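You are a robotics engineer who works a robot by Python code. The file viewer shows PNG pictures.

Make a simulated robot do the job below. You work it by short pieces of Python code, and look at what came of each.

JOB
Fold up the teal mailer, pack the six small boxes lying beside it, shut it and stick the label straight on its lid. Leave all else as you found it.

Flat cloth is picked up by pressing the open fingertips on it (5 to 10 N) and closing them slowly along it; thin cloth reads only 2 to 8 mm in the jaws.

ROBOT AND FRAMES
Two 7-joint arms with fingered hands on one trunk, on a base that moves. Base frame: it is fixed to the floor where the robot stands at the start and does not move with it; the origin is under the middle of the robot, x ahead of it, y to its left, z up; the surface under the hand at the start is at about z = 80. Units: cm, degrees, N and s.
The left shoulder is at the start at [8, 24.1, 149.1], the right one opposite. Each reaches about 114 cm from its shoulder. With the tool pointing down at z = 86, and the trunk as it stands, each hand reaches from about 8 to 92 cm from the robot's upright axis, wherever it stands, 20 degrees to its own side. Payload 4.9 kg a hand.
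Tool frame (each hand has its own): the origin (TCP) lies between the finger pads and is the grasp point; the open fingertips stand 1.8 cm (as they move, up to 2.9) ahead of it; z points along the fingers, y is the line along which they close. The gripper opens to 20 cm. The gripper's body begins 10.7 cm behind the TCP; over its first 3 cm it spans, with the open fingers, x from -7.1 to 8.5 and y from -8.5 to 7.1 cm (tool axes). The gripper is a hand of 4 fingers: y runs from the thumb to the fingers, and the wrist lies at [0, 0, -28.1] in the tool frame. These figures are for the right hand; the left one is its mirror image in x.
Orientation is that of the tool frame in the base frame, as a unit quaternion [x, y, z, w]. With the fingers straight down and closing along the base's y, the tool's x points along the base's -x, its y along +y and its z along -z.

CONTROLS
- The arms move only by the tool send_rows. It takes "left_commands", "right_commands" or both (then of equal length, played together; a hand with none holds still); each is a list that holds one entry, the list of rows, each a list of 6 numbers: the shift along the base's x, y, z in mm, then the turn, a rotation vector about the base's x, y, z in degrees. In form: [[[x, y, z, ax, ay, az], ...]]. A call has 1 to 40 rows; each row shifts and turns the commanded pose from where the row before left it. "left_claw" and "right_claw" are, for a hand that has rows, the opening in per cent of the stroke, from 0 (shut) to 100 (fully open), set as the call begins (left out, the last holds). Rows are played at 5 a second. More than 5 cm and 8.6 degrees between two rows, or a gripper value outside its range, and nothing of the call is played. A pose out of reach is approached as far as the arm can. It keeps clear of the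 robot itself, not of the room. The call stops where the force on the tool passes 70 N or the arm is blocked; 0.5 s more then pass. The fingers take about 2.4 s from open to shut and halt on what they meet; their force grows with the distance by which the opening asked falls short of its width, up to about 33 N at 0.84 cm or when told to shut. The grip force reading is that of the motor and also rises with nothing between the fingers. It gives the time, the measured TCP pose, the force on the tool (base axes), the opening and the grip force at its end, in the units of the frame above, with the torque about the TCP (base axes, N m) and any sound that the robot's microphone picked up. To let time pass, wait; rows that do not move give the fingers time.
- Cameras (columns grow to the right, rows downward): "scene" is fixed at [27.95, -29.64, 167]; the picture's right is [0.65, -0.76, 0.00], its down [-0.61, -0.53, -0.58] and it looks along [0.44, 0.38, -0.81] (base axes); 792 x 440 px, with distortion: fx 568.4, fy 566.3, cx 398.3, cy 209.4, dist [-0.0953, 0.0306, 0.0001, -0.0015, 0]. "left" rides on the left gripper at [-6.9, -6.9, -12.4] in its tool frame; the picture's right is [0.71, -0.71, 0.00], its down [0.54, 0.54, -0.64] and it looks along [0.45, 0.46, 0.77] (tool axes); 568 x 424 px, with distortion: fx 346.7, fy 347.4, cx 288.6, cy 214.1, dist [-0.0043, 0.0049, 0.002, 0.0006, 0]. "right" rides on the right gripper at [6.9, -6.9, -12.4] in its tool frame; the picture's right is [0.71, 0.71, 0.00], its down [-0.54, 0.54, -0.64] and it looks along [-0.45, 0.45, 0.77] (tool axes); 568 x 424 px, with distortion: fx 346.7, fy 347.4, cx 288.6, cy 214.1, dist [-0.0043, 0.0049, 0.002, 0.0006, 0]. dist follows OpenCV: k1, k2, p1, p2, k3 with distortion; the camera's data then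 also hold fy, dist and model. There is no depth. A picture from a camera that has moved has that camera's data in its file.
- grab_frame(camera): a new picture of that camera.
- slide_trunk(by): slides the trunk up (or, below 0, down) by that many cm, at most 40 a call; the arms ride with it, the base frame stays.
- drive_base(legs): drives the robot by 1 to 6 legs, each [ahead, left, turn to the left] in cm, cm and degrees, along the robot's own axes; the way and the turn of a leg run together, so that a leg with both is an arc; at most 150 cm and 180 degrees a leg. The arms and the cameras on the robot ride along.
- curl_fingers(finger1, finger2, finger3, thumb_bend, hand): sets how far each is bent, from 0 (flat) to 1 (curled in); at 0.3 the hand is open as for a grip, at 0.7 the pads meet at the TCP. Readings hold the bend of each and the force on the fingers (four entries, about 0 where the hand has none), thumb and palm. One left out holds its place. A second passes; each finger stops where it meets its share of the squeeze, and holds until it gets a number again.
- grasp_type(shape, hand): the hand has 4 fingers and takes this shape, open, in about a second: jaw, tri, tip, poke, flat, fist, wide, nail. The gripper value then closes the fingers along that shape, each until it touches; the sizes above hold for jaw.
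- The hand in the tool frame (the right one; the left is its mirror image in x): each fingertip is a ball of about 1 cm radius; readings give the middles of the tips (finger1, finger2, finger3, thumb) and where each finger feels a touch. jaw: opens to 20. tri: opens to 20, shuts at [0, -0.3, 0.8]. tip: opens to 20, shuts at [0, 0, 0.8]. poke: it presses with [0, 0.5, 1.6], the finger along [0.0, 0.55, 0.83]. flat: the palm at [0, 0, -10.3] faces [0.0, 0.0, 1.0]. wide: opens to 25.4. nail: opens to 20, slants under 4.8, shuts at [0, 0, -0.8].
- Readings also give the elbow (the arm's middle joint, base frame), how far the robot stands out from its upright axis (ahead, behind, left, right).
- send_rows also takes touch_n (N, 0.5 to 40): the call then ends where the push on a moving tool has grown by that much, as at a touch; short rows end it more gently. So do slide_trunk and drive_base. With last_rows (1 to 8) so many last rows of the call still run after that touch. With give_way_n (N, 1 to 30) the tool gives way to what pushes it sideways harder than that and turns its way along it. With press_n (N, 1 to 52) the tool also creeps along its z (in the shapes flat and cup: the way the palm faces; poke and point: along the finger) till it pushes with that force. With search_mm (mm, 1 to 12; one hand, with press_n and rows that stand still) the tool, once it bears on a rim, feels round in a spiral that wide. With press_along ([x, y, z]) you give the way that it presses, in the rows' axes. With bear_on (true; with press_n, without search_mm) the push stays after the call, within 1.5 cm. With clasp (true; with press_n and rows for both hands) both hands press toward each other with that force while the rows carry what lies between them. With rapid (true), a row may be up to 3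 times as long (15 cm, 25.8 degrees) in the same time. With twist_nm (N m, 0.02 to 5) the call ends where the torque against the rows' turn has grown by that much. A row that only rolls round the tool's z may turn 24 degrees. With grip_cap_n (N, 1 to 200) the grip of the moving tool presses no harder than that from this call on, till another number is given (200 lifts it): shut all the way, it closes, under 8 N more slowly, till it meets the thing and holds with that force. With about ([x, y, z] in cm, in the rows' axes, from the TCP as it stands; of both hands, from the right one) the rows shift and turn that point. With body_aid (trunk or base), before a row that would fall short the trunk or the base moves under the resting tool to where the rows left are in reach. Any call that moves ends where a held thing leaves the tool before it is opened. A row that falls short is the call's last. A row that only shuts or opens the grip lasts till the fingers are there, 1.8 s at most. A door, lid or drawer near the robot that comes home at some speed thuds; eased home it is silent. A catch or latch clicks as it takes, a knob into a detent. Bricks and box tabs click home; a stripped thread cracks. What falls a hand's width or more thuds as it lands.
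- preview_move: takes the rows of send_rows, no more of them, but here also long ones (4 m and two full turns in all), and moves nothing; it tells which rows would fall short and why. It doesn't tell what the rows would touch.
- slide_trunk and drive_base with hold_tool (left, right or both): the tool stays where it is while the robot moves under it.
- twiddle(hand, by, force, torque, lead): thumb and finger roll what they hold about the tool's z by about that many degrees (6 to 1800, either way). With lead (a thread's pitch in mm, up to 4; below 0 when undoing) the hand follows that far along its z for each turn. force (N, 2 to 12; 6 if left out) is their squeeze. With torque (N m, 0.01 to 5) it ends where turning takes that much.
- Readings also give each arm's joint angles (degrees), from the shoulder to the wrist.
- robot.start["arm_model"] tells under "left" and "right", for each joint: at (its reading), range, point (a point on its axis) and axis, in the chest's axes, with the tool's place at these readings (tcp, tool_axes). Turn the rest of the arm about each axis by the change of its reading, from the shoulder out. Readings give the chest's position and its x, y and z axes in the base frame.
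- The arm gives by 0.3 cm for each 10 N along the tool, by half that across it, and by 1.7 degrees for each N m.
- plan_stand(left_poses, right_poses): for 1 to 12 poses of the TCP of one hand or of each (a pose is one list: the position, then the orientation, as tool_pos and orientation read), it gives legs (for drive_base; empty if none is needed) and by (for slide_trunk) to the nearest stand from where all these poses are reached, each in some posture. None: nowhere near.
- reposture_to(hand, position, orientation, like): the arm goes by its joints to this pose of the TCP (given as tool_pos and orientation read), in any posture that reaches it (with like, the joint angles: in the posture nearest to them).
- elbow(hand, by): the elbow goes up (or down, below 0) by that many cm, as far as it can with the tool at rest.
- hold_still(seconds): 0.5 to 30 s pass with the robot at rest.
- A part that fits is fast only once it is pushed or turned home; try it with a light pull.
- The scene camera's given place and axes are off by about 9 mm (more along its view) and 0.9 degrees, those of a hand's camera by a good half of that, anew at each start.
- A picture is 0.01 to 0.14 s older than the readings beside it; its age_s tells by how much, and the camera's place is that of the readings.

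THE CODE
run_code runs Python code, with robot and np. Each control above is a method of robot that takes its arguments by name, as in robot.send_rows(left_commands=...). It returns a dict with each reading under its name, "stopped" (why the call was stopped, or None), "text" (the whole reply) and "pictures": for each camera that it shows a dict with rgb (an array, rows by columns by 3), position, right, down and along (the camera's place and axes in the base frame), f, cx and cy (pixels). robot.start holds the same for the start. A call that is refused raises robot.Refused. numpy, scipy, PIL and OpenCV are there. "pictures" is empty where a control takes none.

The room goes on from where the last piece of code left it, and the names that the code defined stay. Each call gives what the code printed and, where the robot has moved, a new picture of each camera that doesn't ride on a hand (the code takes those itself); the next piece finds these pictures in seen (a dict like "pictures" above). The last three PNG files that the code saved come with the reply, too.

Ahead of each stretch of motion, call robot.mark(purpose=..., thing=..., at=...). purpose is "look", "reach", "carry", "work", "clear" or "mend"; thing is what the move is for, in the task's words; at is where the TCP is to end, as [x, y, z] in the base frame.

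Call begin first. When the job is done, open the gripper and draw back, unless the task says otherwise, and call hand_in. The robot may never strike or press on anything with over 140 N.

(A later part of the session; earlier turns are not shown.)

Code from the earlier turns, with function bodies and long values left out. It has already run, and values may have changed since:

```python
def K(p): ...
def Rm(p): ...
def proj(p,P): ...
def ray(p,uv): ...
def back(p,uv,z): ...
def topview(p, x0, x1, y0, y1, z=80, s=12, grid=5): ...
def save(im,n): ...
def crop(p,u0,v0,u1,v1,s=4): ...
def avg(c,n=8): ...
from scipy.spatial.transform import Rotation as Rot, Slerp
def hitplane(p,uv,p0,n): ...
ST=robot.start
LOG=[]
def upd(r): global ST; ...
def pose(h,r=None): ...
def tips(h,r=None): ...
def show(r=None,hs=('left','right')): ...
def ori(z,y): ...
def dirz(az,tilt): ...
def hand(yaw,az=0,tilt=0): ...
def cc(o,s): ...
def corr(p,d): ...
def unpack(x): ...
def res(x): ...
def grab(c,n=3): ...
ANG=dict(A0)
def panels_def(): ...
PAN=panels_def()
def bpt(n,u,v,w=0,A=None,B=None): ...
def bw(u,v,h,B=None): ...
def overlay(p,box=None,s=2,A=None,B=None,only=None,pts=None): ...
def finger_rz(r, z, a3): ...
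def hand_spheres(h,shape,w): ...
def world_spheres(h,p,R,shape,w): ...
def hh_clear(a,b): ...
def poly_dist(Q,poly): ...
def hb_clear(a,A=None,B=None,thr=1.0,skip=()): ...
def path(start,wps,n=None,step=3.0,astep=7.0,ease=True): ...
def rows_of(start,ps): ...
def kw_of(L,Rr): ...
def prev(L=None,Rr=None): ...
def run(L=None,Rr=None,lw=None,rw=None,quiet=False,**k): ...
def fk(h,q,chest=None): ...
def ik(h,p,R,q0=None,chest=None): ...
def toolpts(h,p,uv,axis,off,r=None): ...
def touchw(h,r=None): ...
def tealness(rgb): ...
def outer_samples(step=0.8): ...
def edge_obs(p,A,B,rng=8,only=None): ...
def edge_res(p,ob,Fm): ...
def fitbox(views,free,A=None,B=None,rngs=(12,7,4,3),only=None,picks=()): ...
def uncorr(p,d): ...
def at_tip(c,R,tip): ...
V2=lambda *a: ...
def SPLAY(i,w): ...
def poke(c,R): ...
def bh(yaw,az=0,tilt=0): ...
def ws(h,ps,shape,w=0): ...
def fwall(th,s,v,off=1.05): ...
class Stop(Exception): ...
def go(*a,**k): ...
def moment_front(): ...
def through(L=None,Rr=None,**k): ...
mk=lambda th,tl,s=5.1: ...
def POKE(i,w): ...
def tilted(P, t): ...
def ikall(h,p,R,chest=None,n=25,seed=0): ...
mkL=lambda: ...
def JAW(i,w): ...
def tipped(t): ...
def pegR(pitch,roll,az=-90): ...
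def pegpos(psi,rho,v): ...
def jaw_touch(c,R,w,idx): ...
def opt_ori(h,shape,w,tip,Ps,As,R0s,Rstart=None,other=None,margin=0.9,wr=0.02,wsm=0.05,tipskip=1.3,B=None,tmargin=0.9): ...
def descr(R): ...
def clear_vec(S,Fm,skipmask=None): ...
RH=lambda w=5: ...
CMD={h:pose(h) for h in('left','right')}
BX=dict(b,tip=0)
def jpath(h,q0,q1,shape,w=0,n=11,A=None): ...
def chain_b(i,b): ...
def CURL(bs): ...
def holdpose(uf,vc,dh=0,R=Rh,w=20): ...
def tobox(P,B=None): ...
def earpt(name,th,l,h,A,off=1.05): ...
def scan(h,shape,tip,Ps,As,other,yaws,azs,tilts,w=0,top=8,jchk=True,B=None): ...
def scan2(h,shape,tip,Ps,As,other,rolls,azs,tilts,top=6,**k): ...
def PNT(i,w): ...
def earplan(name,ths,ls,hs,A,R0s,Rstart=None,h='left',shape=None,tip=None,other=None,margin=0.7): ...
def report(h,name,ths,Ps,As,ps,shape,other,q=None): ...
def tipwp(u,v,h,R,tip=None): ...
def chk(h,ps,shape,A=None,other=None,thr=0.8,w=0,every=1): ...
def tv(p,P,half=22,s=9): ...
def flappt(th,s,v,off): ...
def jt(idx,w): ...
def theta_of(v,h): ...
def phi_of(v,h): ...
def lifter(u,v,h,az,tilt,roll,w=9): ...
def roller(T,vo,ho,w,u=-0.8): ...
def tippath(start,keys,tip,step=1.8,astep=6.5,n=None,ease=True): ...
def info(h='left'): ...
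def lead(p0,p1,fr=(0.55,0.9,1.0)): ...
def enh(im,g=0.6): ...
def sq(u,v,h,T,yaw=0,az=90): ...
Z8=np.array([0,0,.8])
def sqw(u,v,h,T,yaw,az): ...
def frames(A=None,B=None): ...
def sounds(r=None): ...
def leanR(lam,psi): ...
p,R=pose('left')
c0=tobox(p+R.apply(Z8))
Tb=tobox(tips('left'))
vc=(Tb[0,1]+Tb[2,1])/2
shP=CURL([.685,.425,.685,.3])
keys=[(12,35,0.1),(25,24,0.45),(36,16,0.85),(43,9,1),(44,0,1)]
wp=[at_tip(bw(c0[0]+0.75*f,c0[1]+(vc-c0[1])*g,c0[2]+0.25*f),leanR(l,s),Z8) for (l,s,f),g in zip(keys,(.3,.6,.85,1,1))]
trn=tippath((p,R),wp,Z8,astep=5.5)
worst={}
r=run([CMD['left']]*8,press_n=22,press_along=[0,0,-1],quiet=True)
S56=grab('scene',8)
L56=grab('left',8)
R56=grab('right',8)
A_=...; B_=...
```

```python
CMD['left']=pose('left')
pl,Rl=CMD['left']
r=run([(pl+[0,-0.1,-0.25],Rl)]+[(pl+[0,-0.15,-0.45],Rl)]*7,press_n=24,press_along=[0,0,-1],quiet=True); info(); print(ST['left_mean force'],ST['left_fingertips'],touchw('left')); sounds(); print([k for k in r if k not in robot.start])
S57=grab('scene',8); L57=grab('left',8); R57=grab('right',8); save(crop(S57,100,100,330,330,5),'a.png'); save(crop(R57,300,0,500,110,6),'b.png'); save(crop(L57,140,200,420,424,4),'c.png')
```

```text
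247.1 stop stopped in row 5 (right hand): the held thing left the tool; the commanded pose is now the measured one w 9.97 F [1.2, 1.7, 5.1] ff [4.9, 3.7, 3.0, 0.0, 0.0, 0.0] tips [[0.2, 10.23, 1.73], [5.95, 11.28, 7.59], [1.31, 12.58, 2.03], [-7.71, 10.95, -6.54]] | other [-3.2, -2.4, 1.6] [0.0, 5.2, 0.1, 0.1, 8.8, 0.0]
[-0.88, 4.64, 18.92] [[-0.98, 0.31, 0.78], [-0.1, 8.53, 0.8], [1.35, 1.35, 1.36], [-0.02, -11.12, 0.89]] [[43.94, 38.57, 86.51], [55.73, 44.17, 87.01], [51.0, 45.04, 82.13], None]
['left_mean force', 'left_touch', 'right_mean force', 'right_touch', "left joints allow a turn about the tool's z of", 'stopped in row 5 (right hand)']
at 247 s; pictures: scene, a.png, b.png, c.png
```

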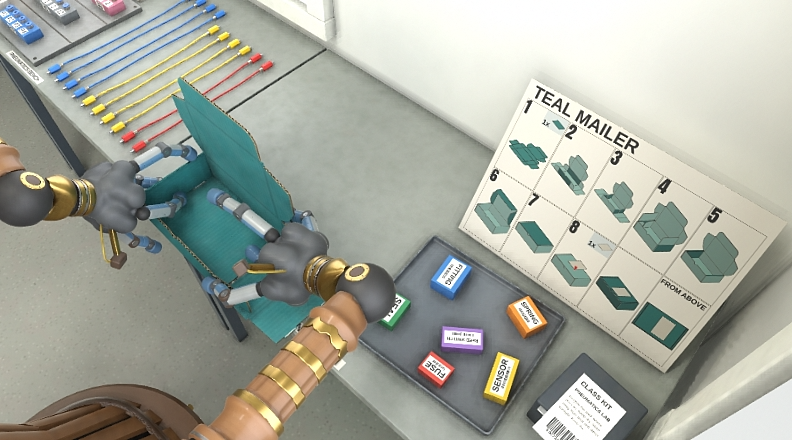

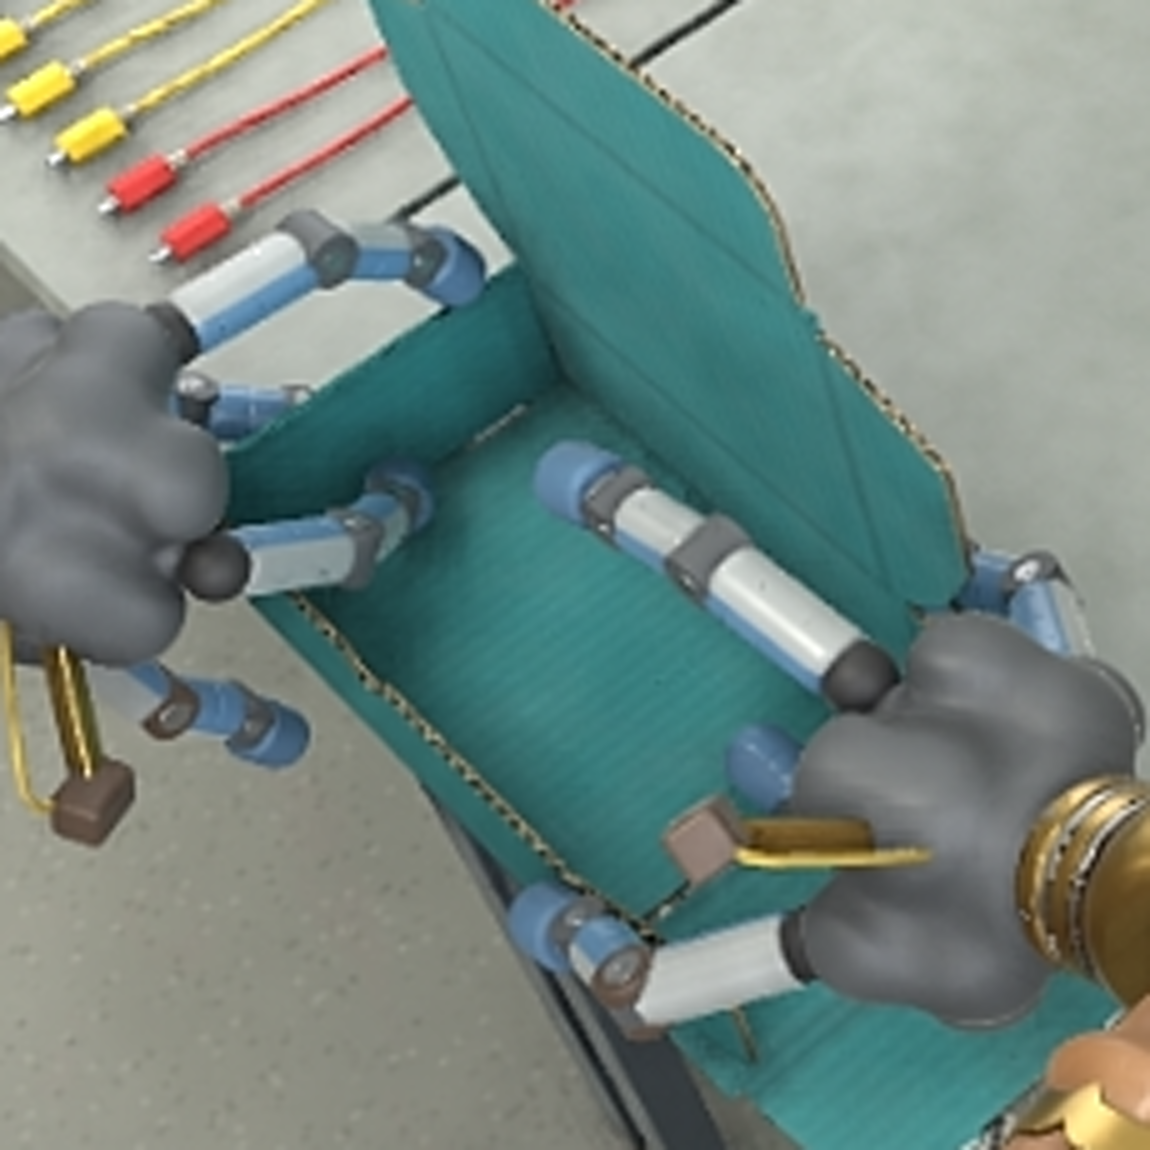

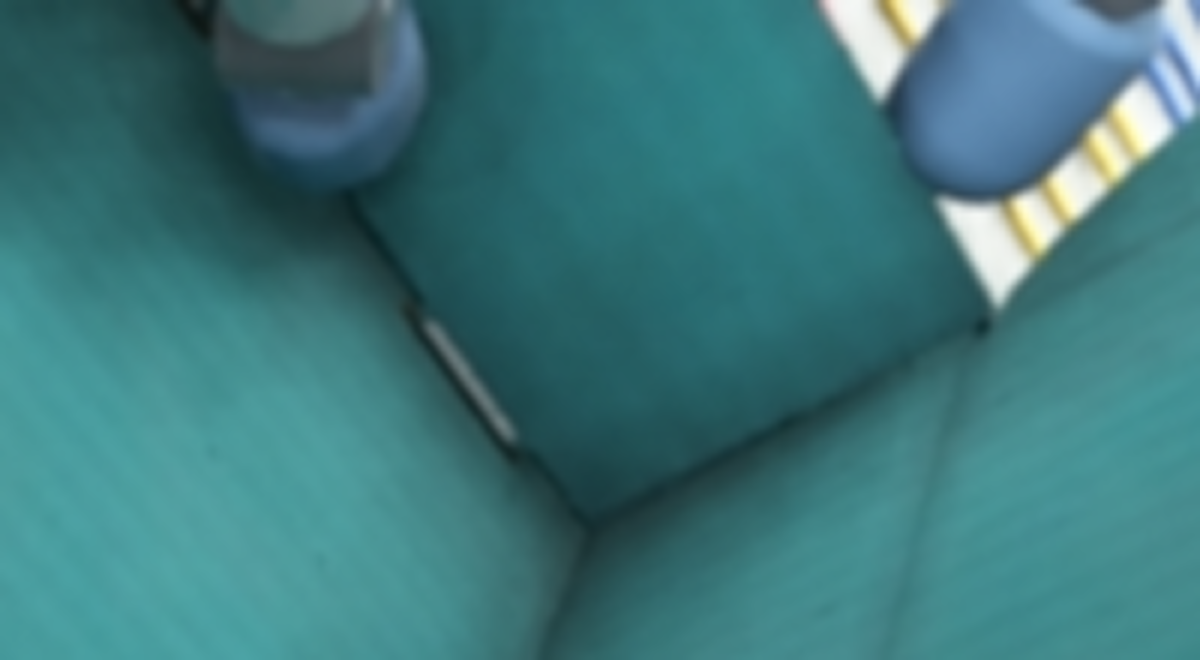

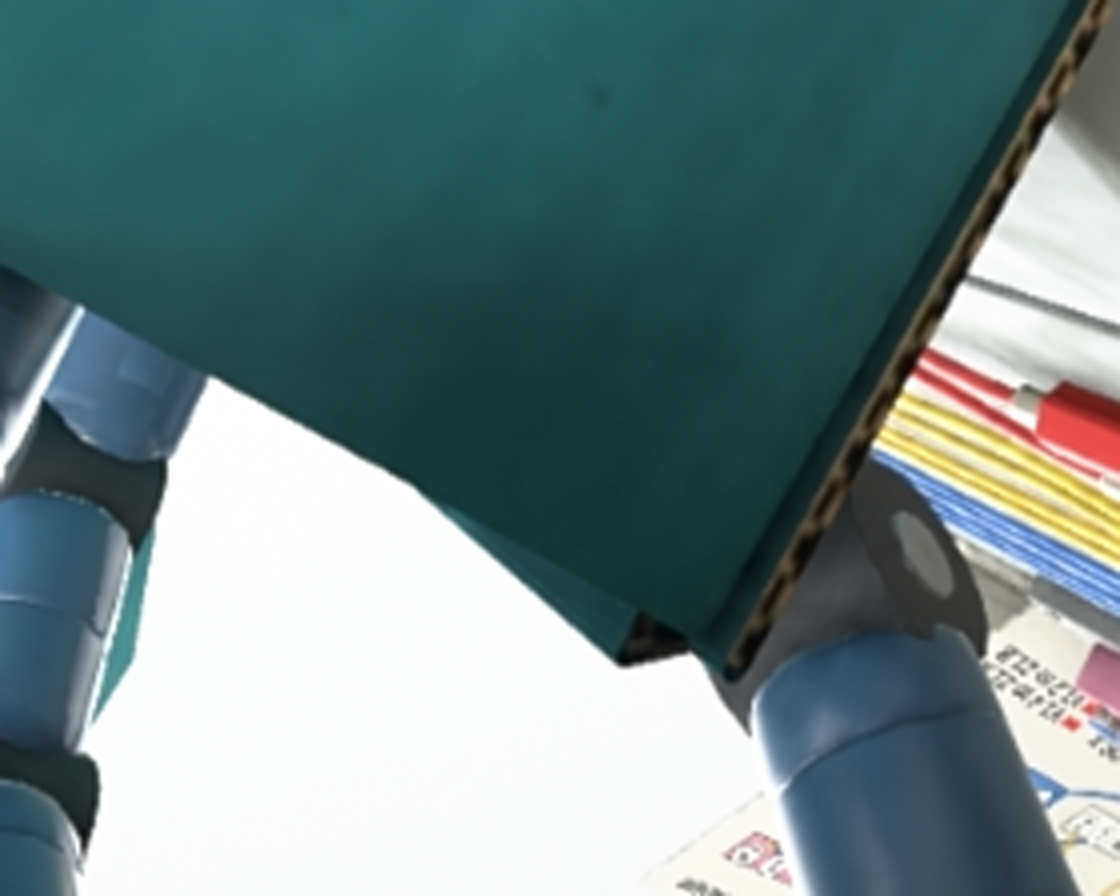

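```python
A_,B_=fitbox([S57,R57],['x','y','yaw','back'],A=dict(ANG,eFR=15),B=dict(BX,yaw=-1.5,x=50.5,y=33.3),rngs=(10,8,5,4,3)); BX.update(x=B_['x'],y=B_['y'],yaw=B_['yaw'])
print(tobox(tips('left')).round(2))
p,R=pose('left'); CMD['left']=(p,R); t2=np.array(ST['left_fingertips'][1]); P2=p+R.apply(t2)
a=np.radians(BX['yaw']); vax=np.array([-np.sin(a),np.cos(a),0])
rows=[at_tip(P2+[0,0,-dz],Rot.from_rotvec(np.radians(da)*vax)*R,t2) for da,dz in((3,0.2),(6,0.6),(8.5,1.1),(10,1.5),(10.5,1.8),(10.5,1.9))]
print(descr(R),descr(rows[-1][1]),tobox(rows[-1][0]+rows[-1][1].apply(Z8)))
r=run(rows,touch_n=33,quiet=True); info(); print(ST['left_fingertips'],touchw('left')); sounds(); print([k for k in r if k not in robot.start])
S58=grab('scene',8); L58=grab('left',8); R58=grab('right',8); save(crop(S58,100,100,330,330,5),'a.png'); save(crop(R58,300,0,500,110,6),'b.png'); save(crop(L58,140,160,420,384,4),'c.png')
```

```text
{'x': (50.79, 0.04), 'y': (33.71, 0.03), 'yaw': (-2.15, 0.12), 'back': (90.49, 0.14)} [78, 17] med 0.67
[[-1.05  9.54  1.73]
 [ 4.57 11.11  7.59]
 [-0.16 11.98  2.03]
 [-9.    9.53 -6.54]]
yaw 4 az 3 tilt 46 yaw 4 az 4 tilt 35 [-2.37 10.49  0.76]
249.0 stop None w 10.0 F [-3.8, 3.5, 18.9] ff [1.5, 14.5, 2.0, 0.0, 0.0, 0.0] tips [[-2.05, 9.13, 1.83], [4.85, 11.22, 7.53], [-0.81, 11.9, 2.4], [-11.16, 9.29, -5.26]] | other [-2.4, -3.4, 2.0] [0.1, 4.5, 0.1, 0.0, 7.2, 0.0]
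[[-1.14, 0.38, 0.8], [0.22, 9.46, 0.6], [1.49, 1.93, 1.26], [-0.02, -11.12, 0.89]] [[49.21, 43.76, 81.84], [56.6, 44.25, 87.04], [50.35, 44.74, 82.33], None]
['left_touch', 'right_touch', "left joints allow a turn about the tool's z of"]
at 249 s; pictures: scene, a.png, b.png, c.png
```

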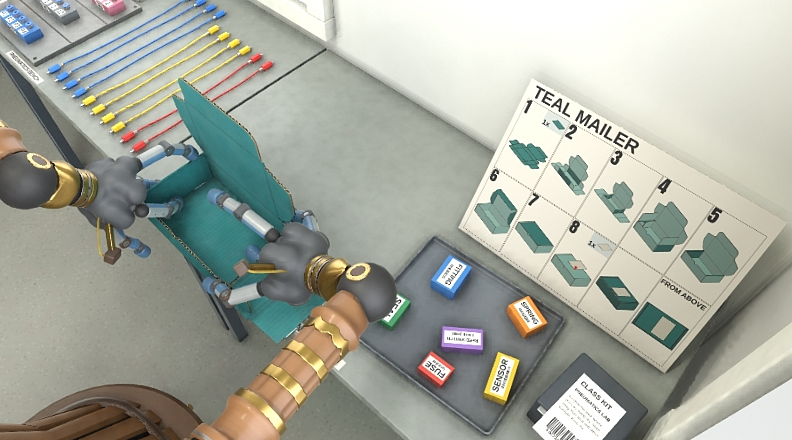

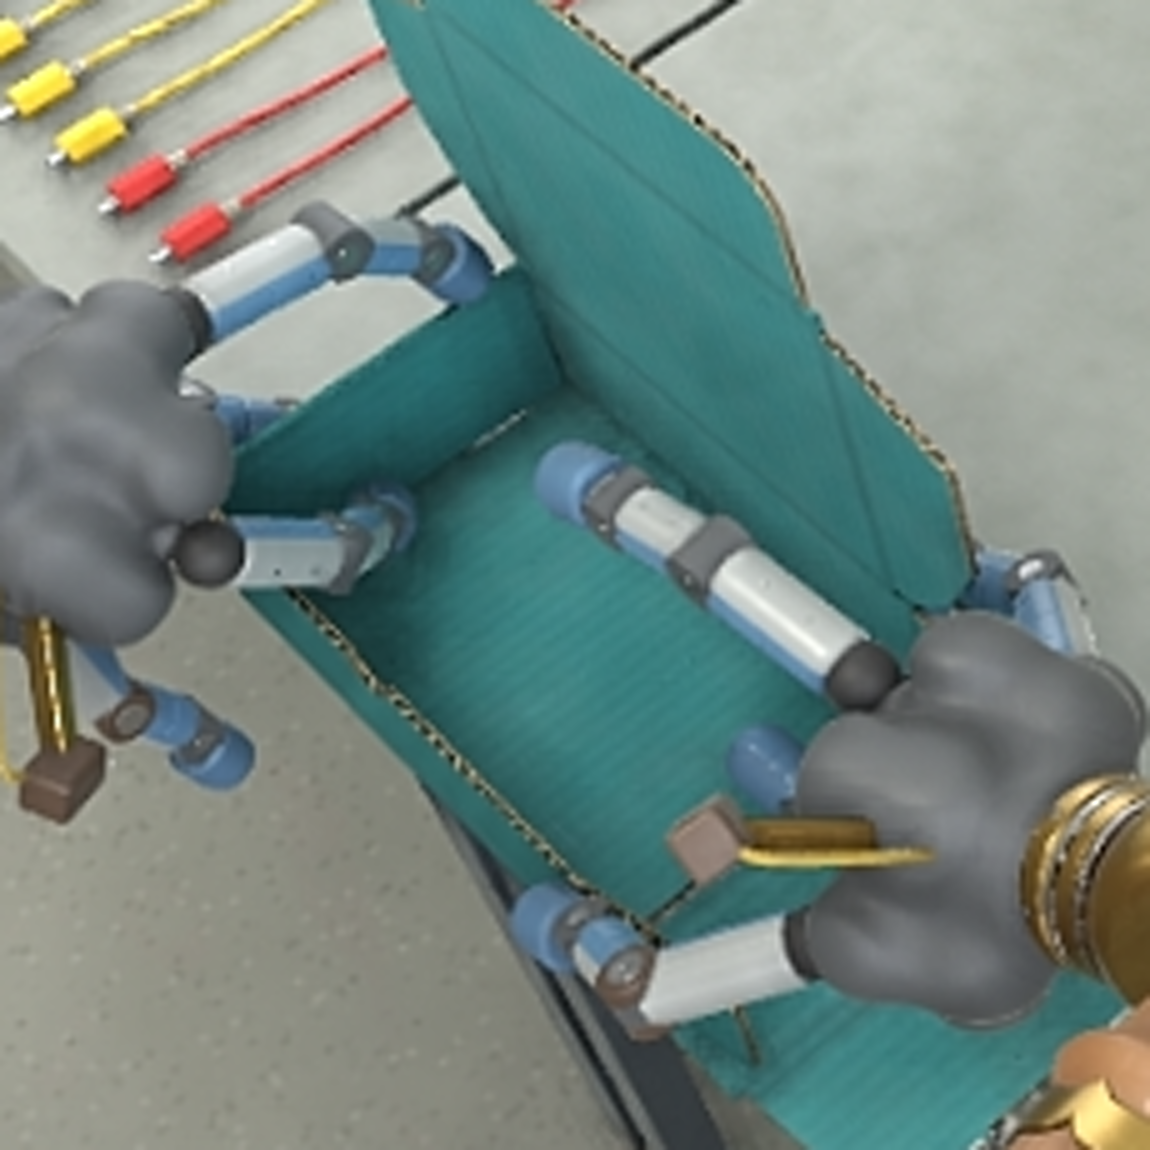

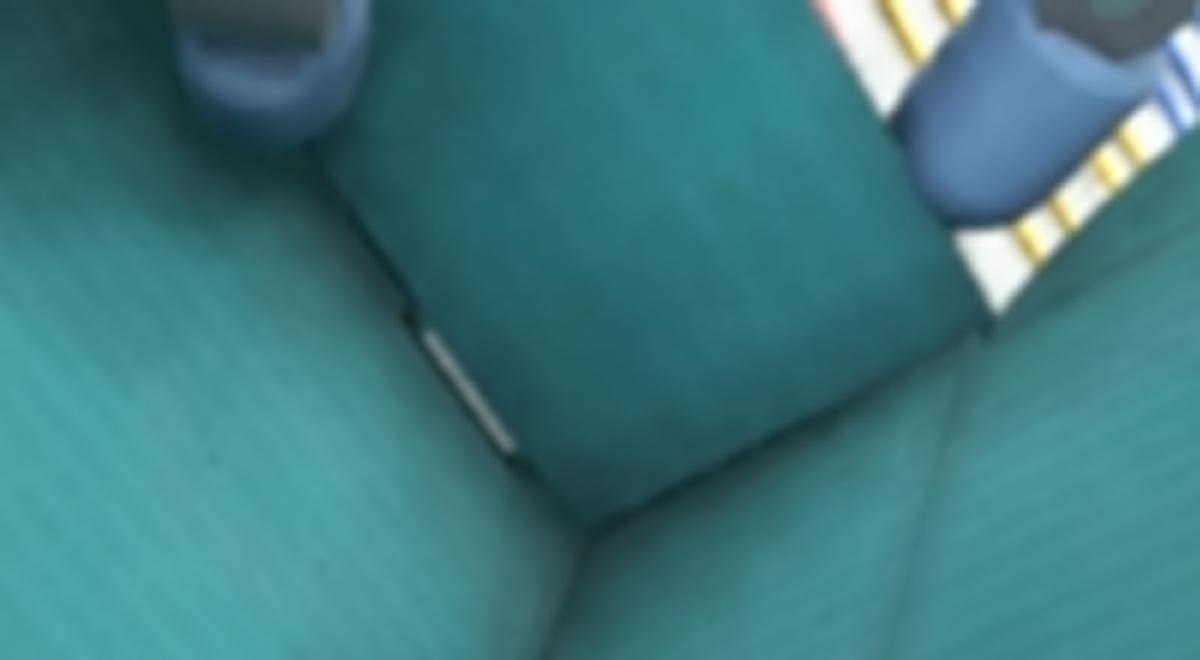

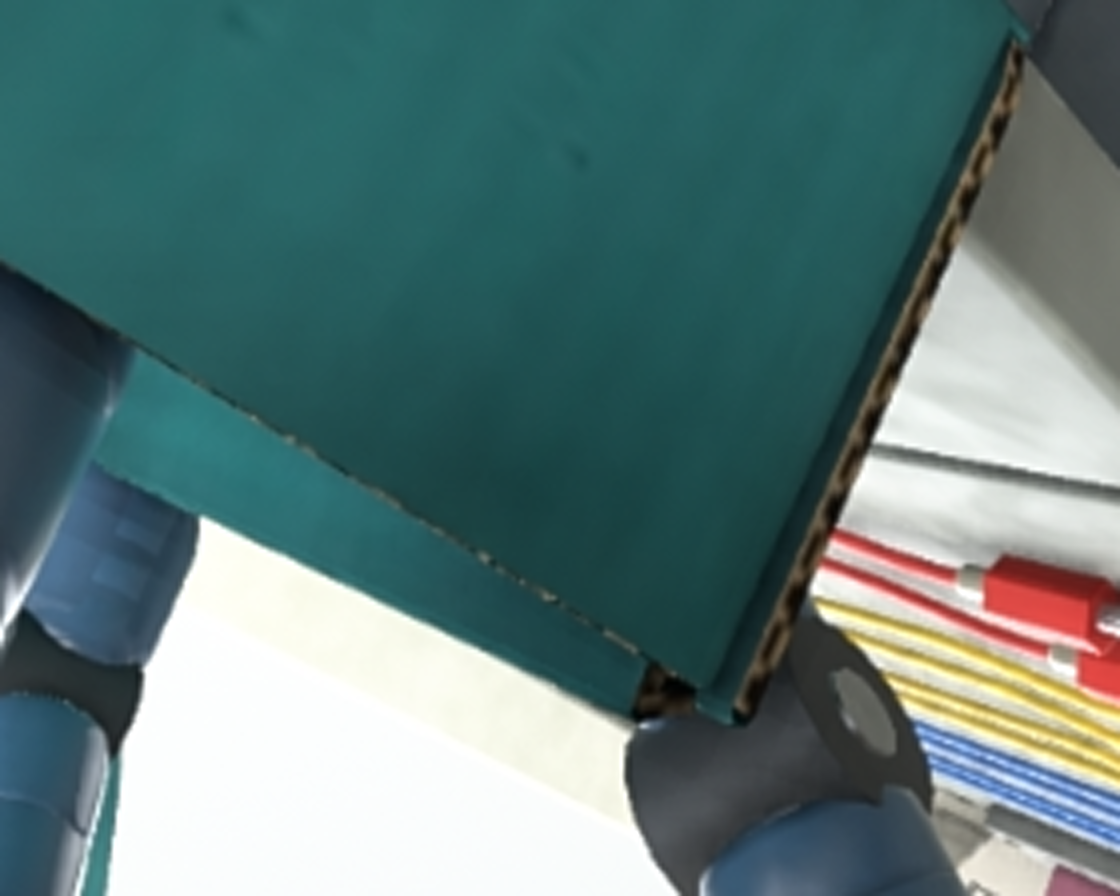

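```python
pc,Rc=CMD['left']; t2=np.array([0,8.5,.8]); P2=pc+Rc.apply(t2); uax=np.array([np.cos(a),np.sin(a),0])
rows=[at_tip(P2+[0,0,-dz]+uax*du+vax*dv,Rot.from_rotvec(np.radians(da)*vax)*Rc,t2) for da,dz,du,dv in((1,0.0,0.1,0.25),(2.5,0.2,0.25,0.4),(4.5,0.55,0.4,0.45),(6,0.9,0.5,0.45),(7,1.1,0.55,0.45))]
r=run(rows,touch_n=25,grip_cap_n=200,quiet=True); info(); print(ST['left_fingertips'],touchw('left')); sounds(); print([k for k in r if k not in robot.start])
S59=grab('scene',8); L59=grab('left',8); R59=grab('right',8); save(crop(S59,100,100,330,330,5),'a.png'); save(crop(R59,300,0,500,110,6),'b.png'); save(crop(L59,140,140,420,364,4),'c.png')
```

```text
250.5 stop None w 9.62 F [-8.4, 3.5, 23.5] ff [1.6, 24.5, 2.9, 0.1, 0.0, 0.0] tips [[-2.12, 9.51, 1.82], [5.3, 11.64, 7.25], [-0.59, 12.08, 2.74], [-11.51, 9.83, -4.18]] | other [-1.3, -1.1, 2.5] [0.0, 5.8, 0.1, 0.1, 6.8, 0.0]
[[-1.32, 0.38, 0.9], [0.06, 9.7, 0.46], [1.08, 2.37, 1.11], [-0.06, -10.7, 0.91]] [[48.94, 44.09, 81.74], [57.29, 44.66, 86.69], [50.53, 45.03, 82.76], None]
['left_touch', 'right_touch', "left joints allow a turn about the tool's z of"]
at 251 s; pictures: scene, a.png, b.png, c.png
```

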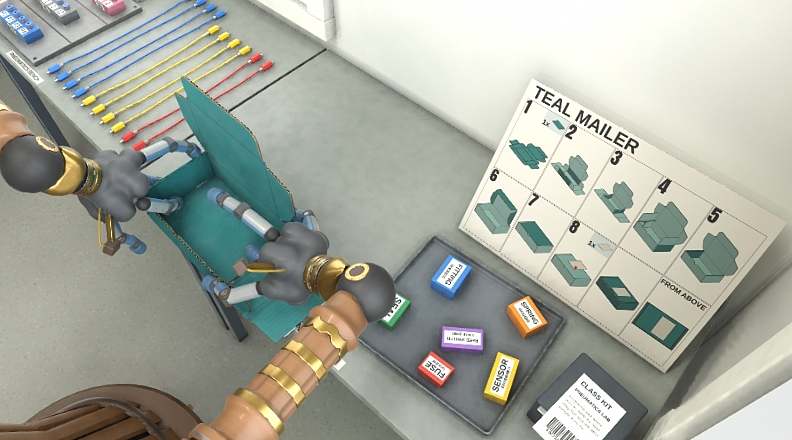

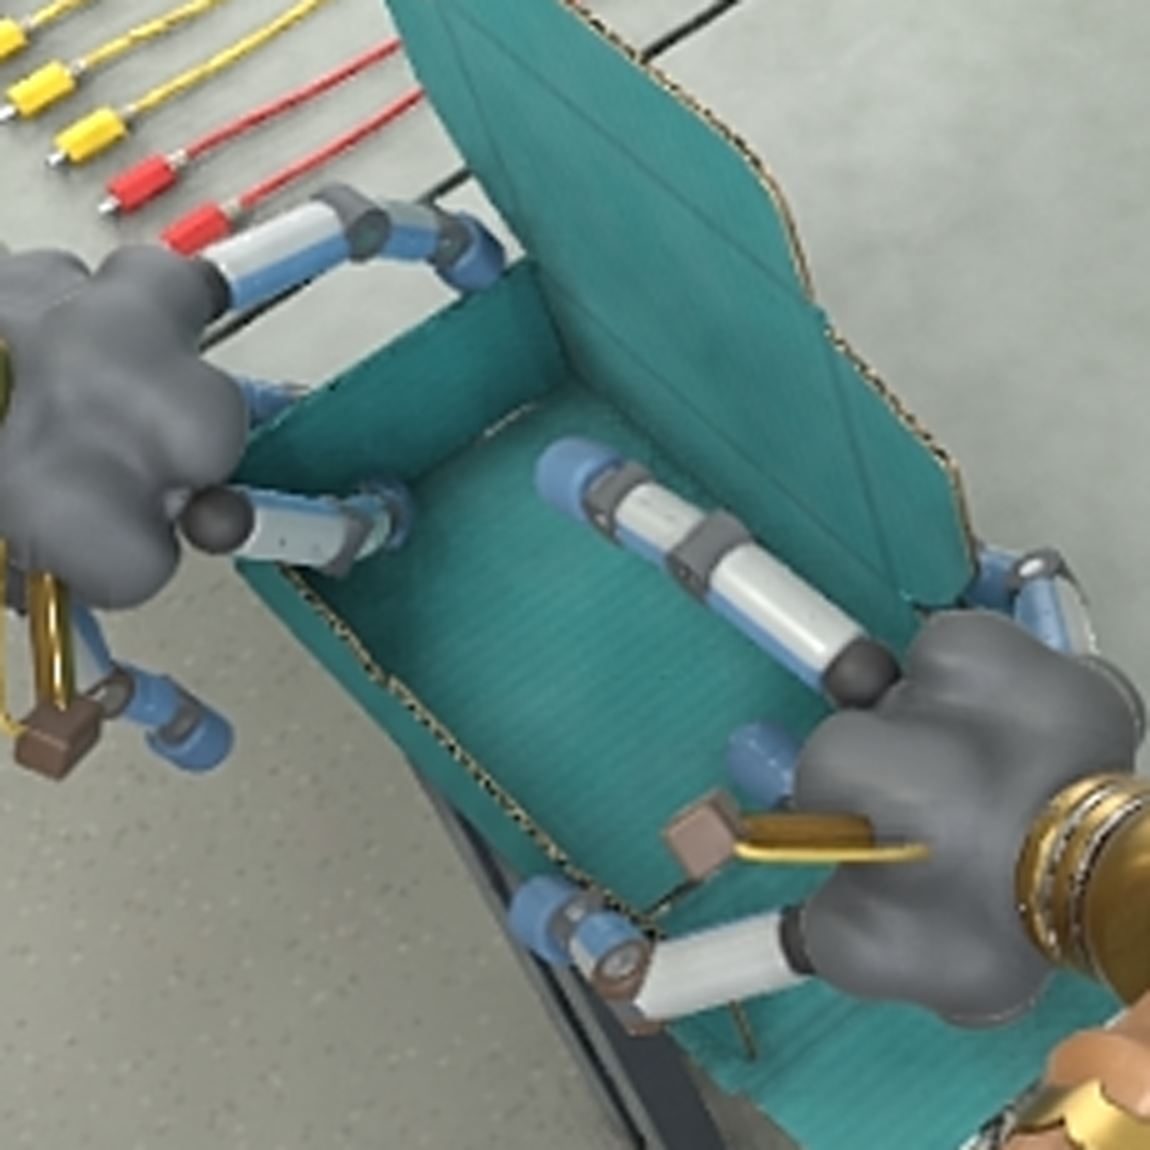

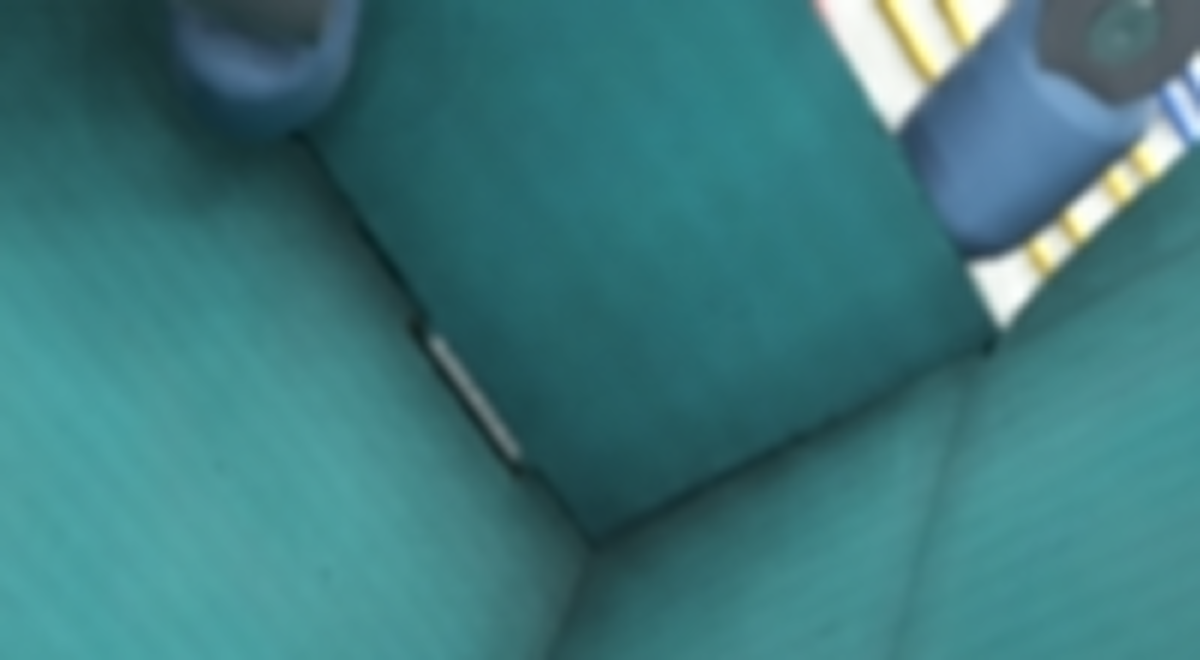

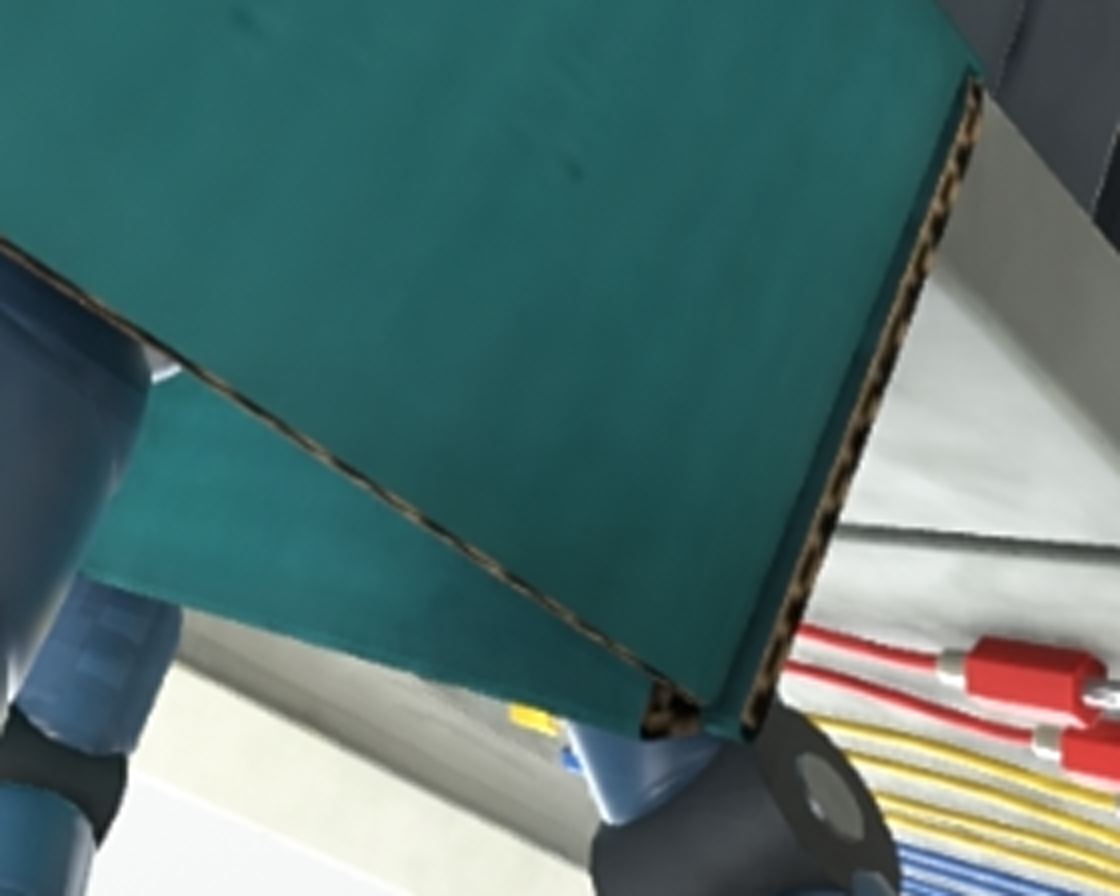

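```python
import inspect
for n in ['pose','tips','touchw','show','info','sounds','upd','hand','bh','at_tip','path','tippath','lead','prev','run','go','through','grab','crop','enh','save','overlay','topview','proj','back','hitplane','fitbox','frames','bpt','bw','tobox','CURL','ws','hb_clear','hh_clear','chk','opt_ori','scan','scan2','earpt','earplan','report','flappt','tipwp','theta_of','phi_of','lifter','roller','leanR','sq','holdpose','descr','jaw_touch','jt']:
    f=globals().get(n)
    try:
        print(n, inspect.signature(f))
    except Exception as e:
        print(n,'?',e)
print(BX); print(ANG); print(PAN)
print(CMD)
for h in ['left','right']:
    print(h, pose(h)); print(tips(h))
```

```text
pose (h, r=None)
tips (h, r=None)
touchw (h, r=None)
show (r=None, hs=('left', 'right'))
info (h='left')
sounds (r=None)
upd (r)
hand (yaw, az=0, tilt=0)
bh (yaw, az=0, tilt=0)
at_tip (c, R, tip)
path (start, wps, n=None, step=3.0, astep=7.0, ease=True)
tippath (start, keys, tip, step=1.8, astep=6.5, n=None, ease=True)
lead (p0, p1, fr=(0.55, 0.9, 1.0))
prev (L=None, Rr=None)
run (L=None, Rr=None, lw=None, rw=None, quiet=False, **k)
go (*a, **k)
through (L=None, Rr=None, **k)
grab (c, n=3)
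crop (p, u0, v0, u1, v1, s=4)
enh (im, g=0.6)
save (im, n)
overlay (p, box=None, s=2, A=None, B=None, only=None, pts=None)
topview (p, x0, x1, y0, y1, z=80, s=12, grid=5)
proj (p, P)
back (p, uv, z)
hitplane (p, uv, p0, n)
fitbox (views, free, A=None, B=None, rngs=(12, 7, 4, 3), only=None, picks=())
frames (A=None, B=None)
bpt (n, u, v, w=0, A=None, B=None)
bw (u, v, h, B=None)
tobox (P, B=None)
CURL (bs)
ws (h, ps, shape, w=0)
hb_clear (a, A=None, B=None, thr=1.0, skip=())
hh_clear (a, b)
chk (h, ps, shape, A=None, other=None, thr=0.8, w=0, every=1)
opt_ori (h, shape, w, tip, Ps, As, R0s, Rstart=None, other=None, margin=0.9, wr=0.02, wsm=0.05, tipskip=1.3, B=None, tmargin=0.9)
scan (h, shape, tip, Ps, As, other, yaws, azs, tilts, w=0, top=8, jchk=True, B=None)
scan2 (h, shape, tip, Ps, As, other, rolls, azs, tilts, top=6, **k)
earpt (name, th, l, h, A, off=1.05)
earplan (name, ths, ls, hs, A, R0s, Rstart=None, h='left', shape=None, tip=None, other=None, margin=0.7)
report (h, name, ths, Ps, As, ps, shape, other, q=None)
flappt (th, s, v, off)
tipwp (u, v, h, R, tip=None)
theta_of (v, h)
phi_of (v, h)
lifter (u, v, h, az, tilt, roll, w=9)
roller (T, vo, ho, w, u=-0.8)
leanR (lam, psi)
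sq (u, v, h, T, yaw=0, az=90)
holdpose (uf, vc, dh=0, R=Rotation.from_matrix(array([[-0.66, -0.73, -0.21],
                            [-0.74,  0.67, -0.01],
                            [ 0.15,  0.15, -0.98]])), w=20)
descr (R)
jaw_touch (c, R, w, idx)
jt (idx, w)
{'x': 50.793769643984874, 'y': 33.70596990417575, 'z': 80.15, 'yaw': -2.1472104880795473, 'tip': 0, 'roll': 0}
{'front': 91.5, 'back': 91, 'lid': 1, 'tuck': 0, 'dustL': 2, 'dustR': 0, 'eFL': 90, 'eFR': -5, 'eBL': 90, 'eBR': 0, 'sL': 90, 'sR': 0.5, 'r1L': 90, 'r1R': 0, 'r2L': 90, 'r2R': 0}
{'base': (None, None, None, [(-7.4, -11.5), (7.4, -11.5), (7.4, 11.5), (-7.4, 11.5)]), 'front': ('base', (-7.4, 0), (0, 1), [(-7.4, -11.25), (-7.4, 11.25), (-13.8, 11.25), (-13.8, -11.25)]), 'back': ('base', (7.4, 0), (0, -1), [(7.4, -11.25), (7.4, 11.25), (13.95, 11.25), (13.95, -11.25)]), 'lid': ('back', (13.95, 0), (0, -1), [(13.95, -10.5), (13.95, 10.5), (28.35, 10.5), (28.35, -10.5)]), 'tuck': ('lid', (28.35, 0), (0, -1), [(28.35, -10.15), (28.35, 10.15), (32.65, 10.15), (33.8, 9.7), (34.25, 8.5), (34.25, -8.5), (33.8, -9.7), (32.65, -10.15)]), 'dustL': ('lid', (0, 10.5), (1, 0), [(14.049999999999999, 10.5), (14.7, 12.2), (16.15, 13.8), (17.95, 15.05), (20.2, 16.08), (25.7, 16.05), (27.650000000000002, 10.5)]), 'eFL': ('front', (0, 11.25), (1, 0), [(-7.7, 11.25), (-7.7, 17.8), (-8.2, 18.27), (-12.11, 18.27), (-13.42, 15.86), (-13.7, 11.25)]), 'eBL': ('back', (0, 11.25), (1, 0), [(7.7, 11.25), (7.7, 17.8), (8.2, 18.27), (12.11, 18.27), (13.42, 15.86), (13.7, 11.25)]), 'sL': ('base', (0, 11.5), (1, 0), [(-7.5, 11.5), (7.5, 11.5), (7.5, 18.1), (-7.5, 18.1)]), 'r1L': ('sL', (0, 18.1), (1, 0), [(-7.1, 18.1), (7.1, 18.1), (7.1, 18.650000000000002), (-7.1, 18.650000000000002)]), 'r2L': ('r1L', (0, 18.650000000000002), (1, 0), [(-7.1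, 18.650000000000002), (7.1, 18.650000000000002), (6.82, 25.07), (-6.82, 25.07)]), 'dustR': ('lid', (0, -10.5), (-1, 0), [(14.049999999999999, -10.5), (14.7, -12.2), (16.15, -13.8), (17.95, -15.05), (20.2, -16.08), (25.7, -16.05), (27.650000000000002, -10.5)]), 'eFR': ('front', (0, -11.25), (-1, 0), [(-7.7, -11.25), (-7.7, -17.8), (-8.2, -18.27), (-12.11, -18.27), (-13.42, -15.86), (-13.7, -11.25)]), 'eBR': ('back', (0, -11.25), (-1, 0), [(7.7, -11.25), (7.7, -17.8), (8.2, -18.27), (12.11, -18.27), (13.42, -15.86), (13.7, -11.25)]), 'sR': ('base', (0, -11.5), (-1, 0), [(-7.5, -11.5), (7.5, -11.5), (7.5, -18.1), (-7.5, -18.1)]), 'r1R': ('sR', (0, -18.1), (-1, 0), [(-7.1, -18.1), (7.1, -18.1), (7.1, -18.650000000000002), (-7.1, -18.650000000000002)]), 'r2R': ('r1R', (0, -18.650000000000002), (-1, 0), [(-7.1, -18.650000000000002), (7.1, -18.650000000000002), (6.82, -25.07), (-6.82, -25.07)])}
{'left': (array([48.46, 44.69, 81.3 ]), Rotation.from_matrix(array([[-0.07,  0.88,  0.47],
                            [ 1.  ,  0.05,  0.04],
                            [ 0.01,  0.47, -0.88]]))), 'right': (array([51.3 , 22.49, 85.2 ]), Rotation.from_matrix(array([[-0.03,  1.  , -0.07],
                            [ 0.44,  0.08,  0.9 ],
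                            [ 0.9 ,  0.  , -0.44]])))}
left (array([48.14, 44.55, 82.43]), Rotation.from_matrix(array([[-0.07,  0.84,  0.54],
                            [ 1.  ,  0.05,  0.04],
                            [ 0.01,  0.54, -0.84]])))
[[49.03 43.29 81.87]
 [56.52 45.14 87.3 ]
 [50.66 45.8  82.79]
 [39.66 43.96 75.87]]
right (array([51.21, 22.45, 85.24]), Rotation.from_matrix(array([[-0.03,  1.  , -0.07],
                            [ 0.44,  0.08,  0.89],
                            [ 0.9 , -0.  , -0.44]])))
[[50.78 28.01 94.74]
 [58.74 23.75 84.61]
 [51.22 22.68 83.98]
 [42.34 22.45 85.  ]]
at 251 s; pictures: none, as the robot has not moved
```

```python
ps=grab('scene'); pl=grab('left'); pr=grab('right')
save(crop(ps,0,0,792,440,2),'a.png'); save(crop(pl,0,0,568,424,2),'b.png'); save(crop(pr,0,0,568,424,2),'c.png')
```

```text
at 251 s; pictures: a.png, b.png, c.png
```

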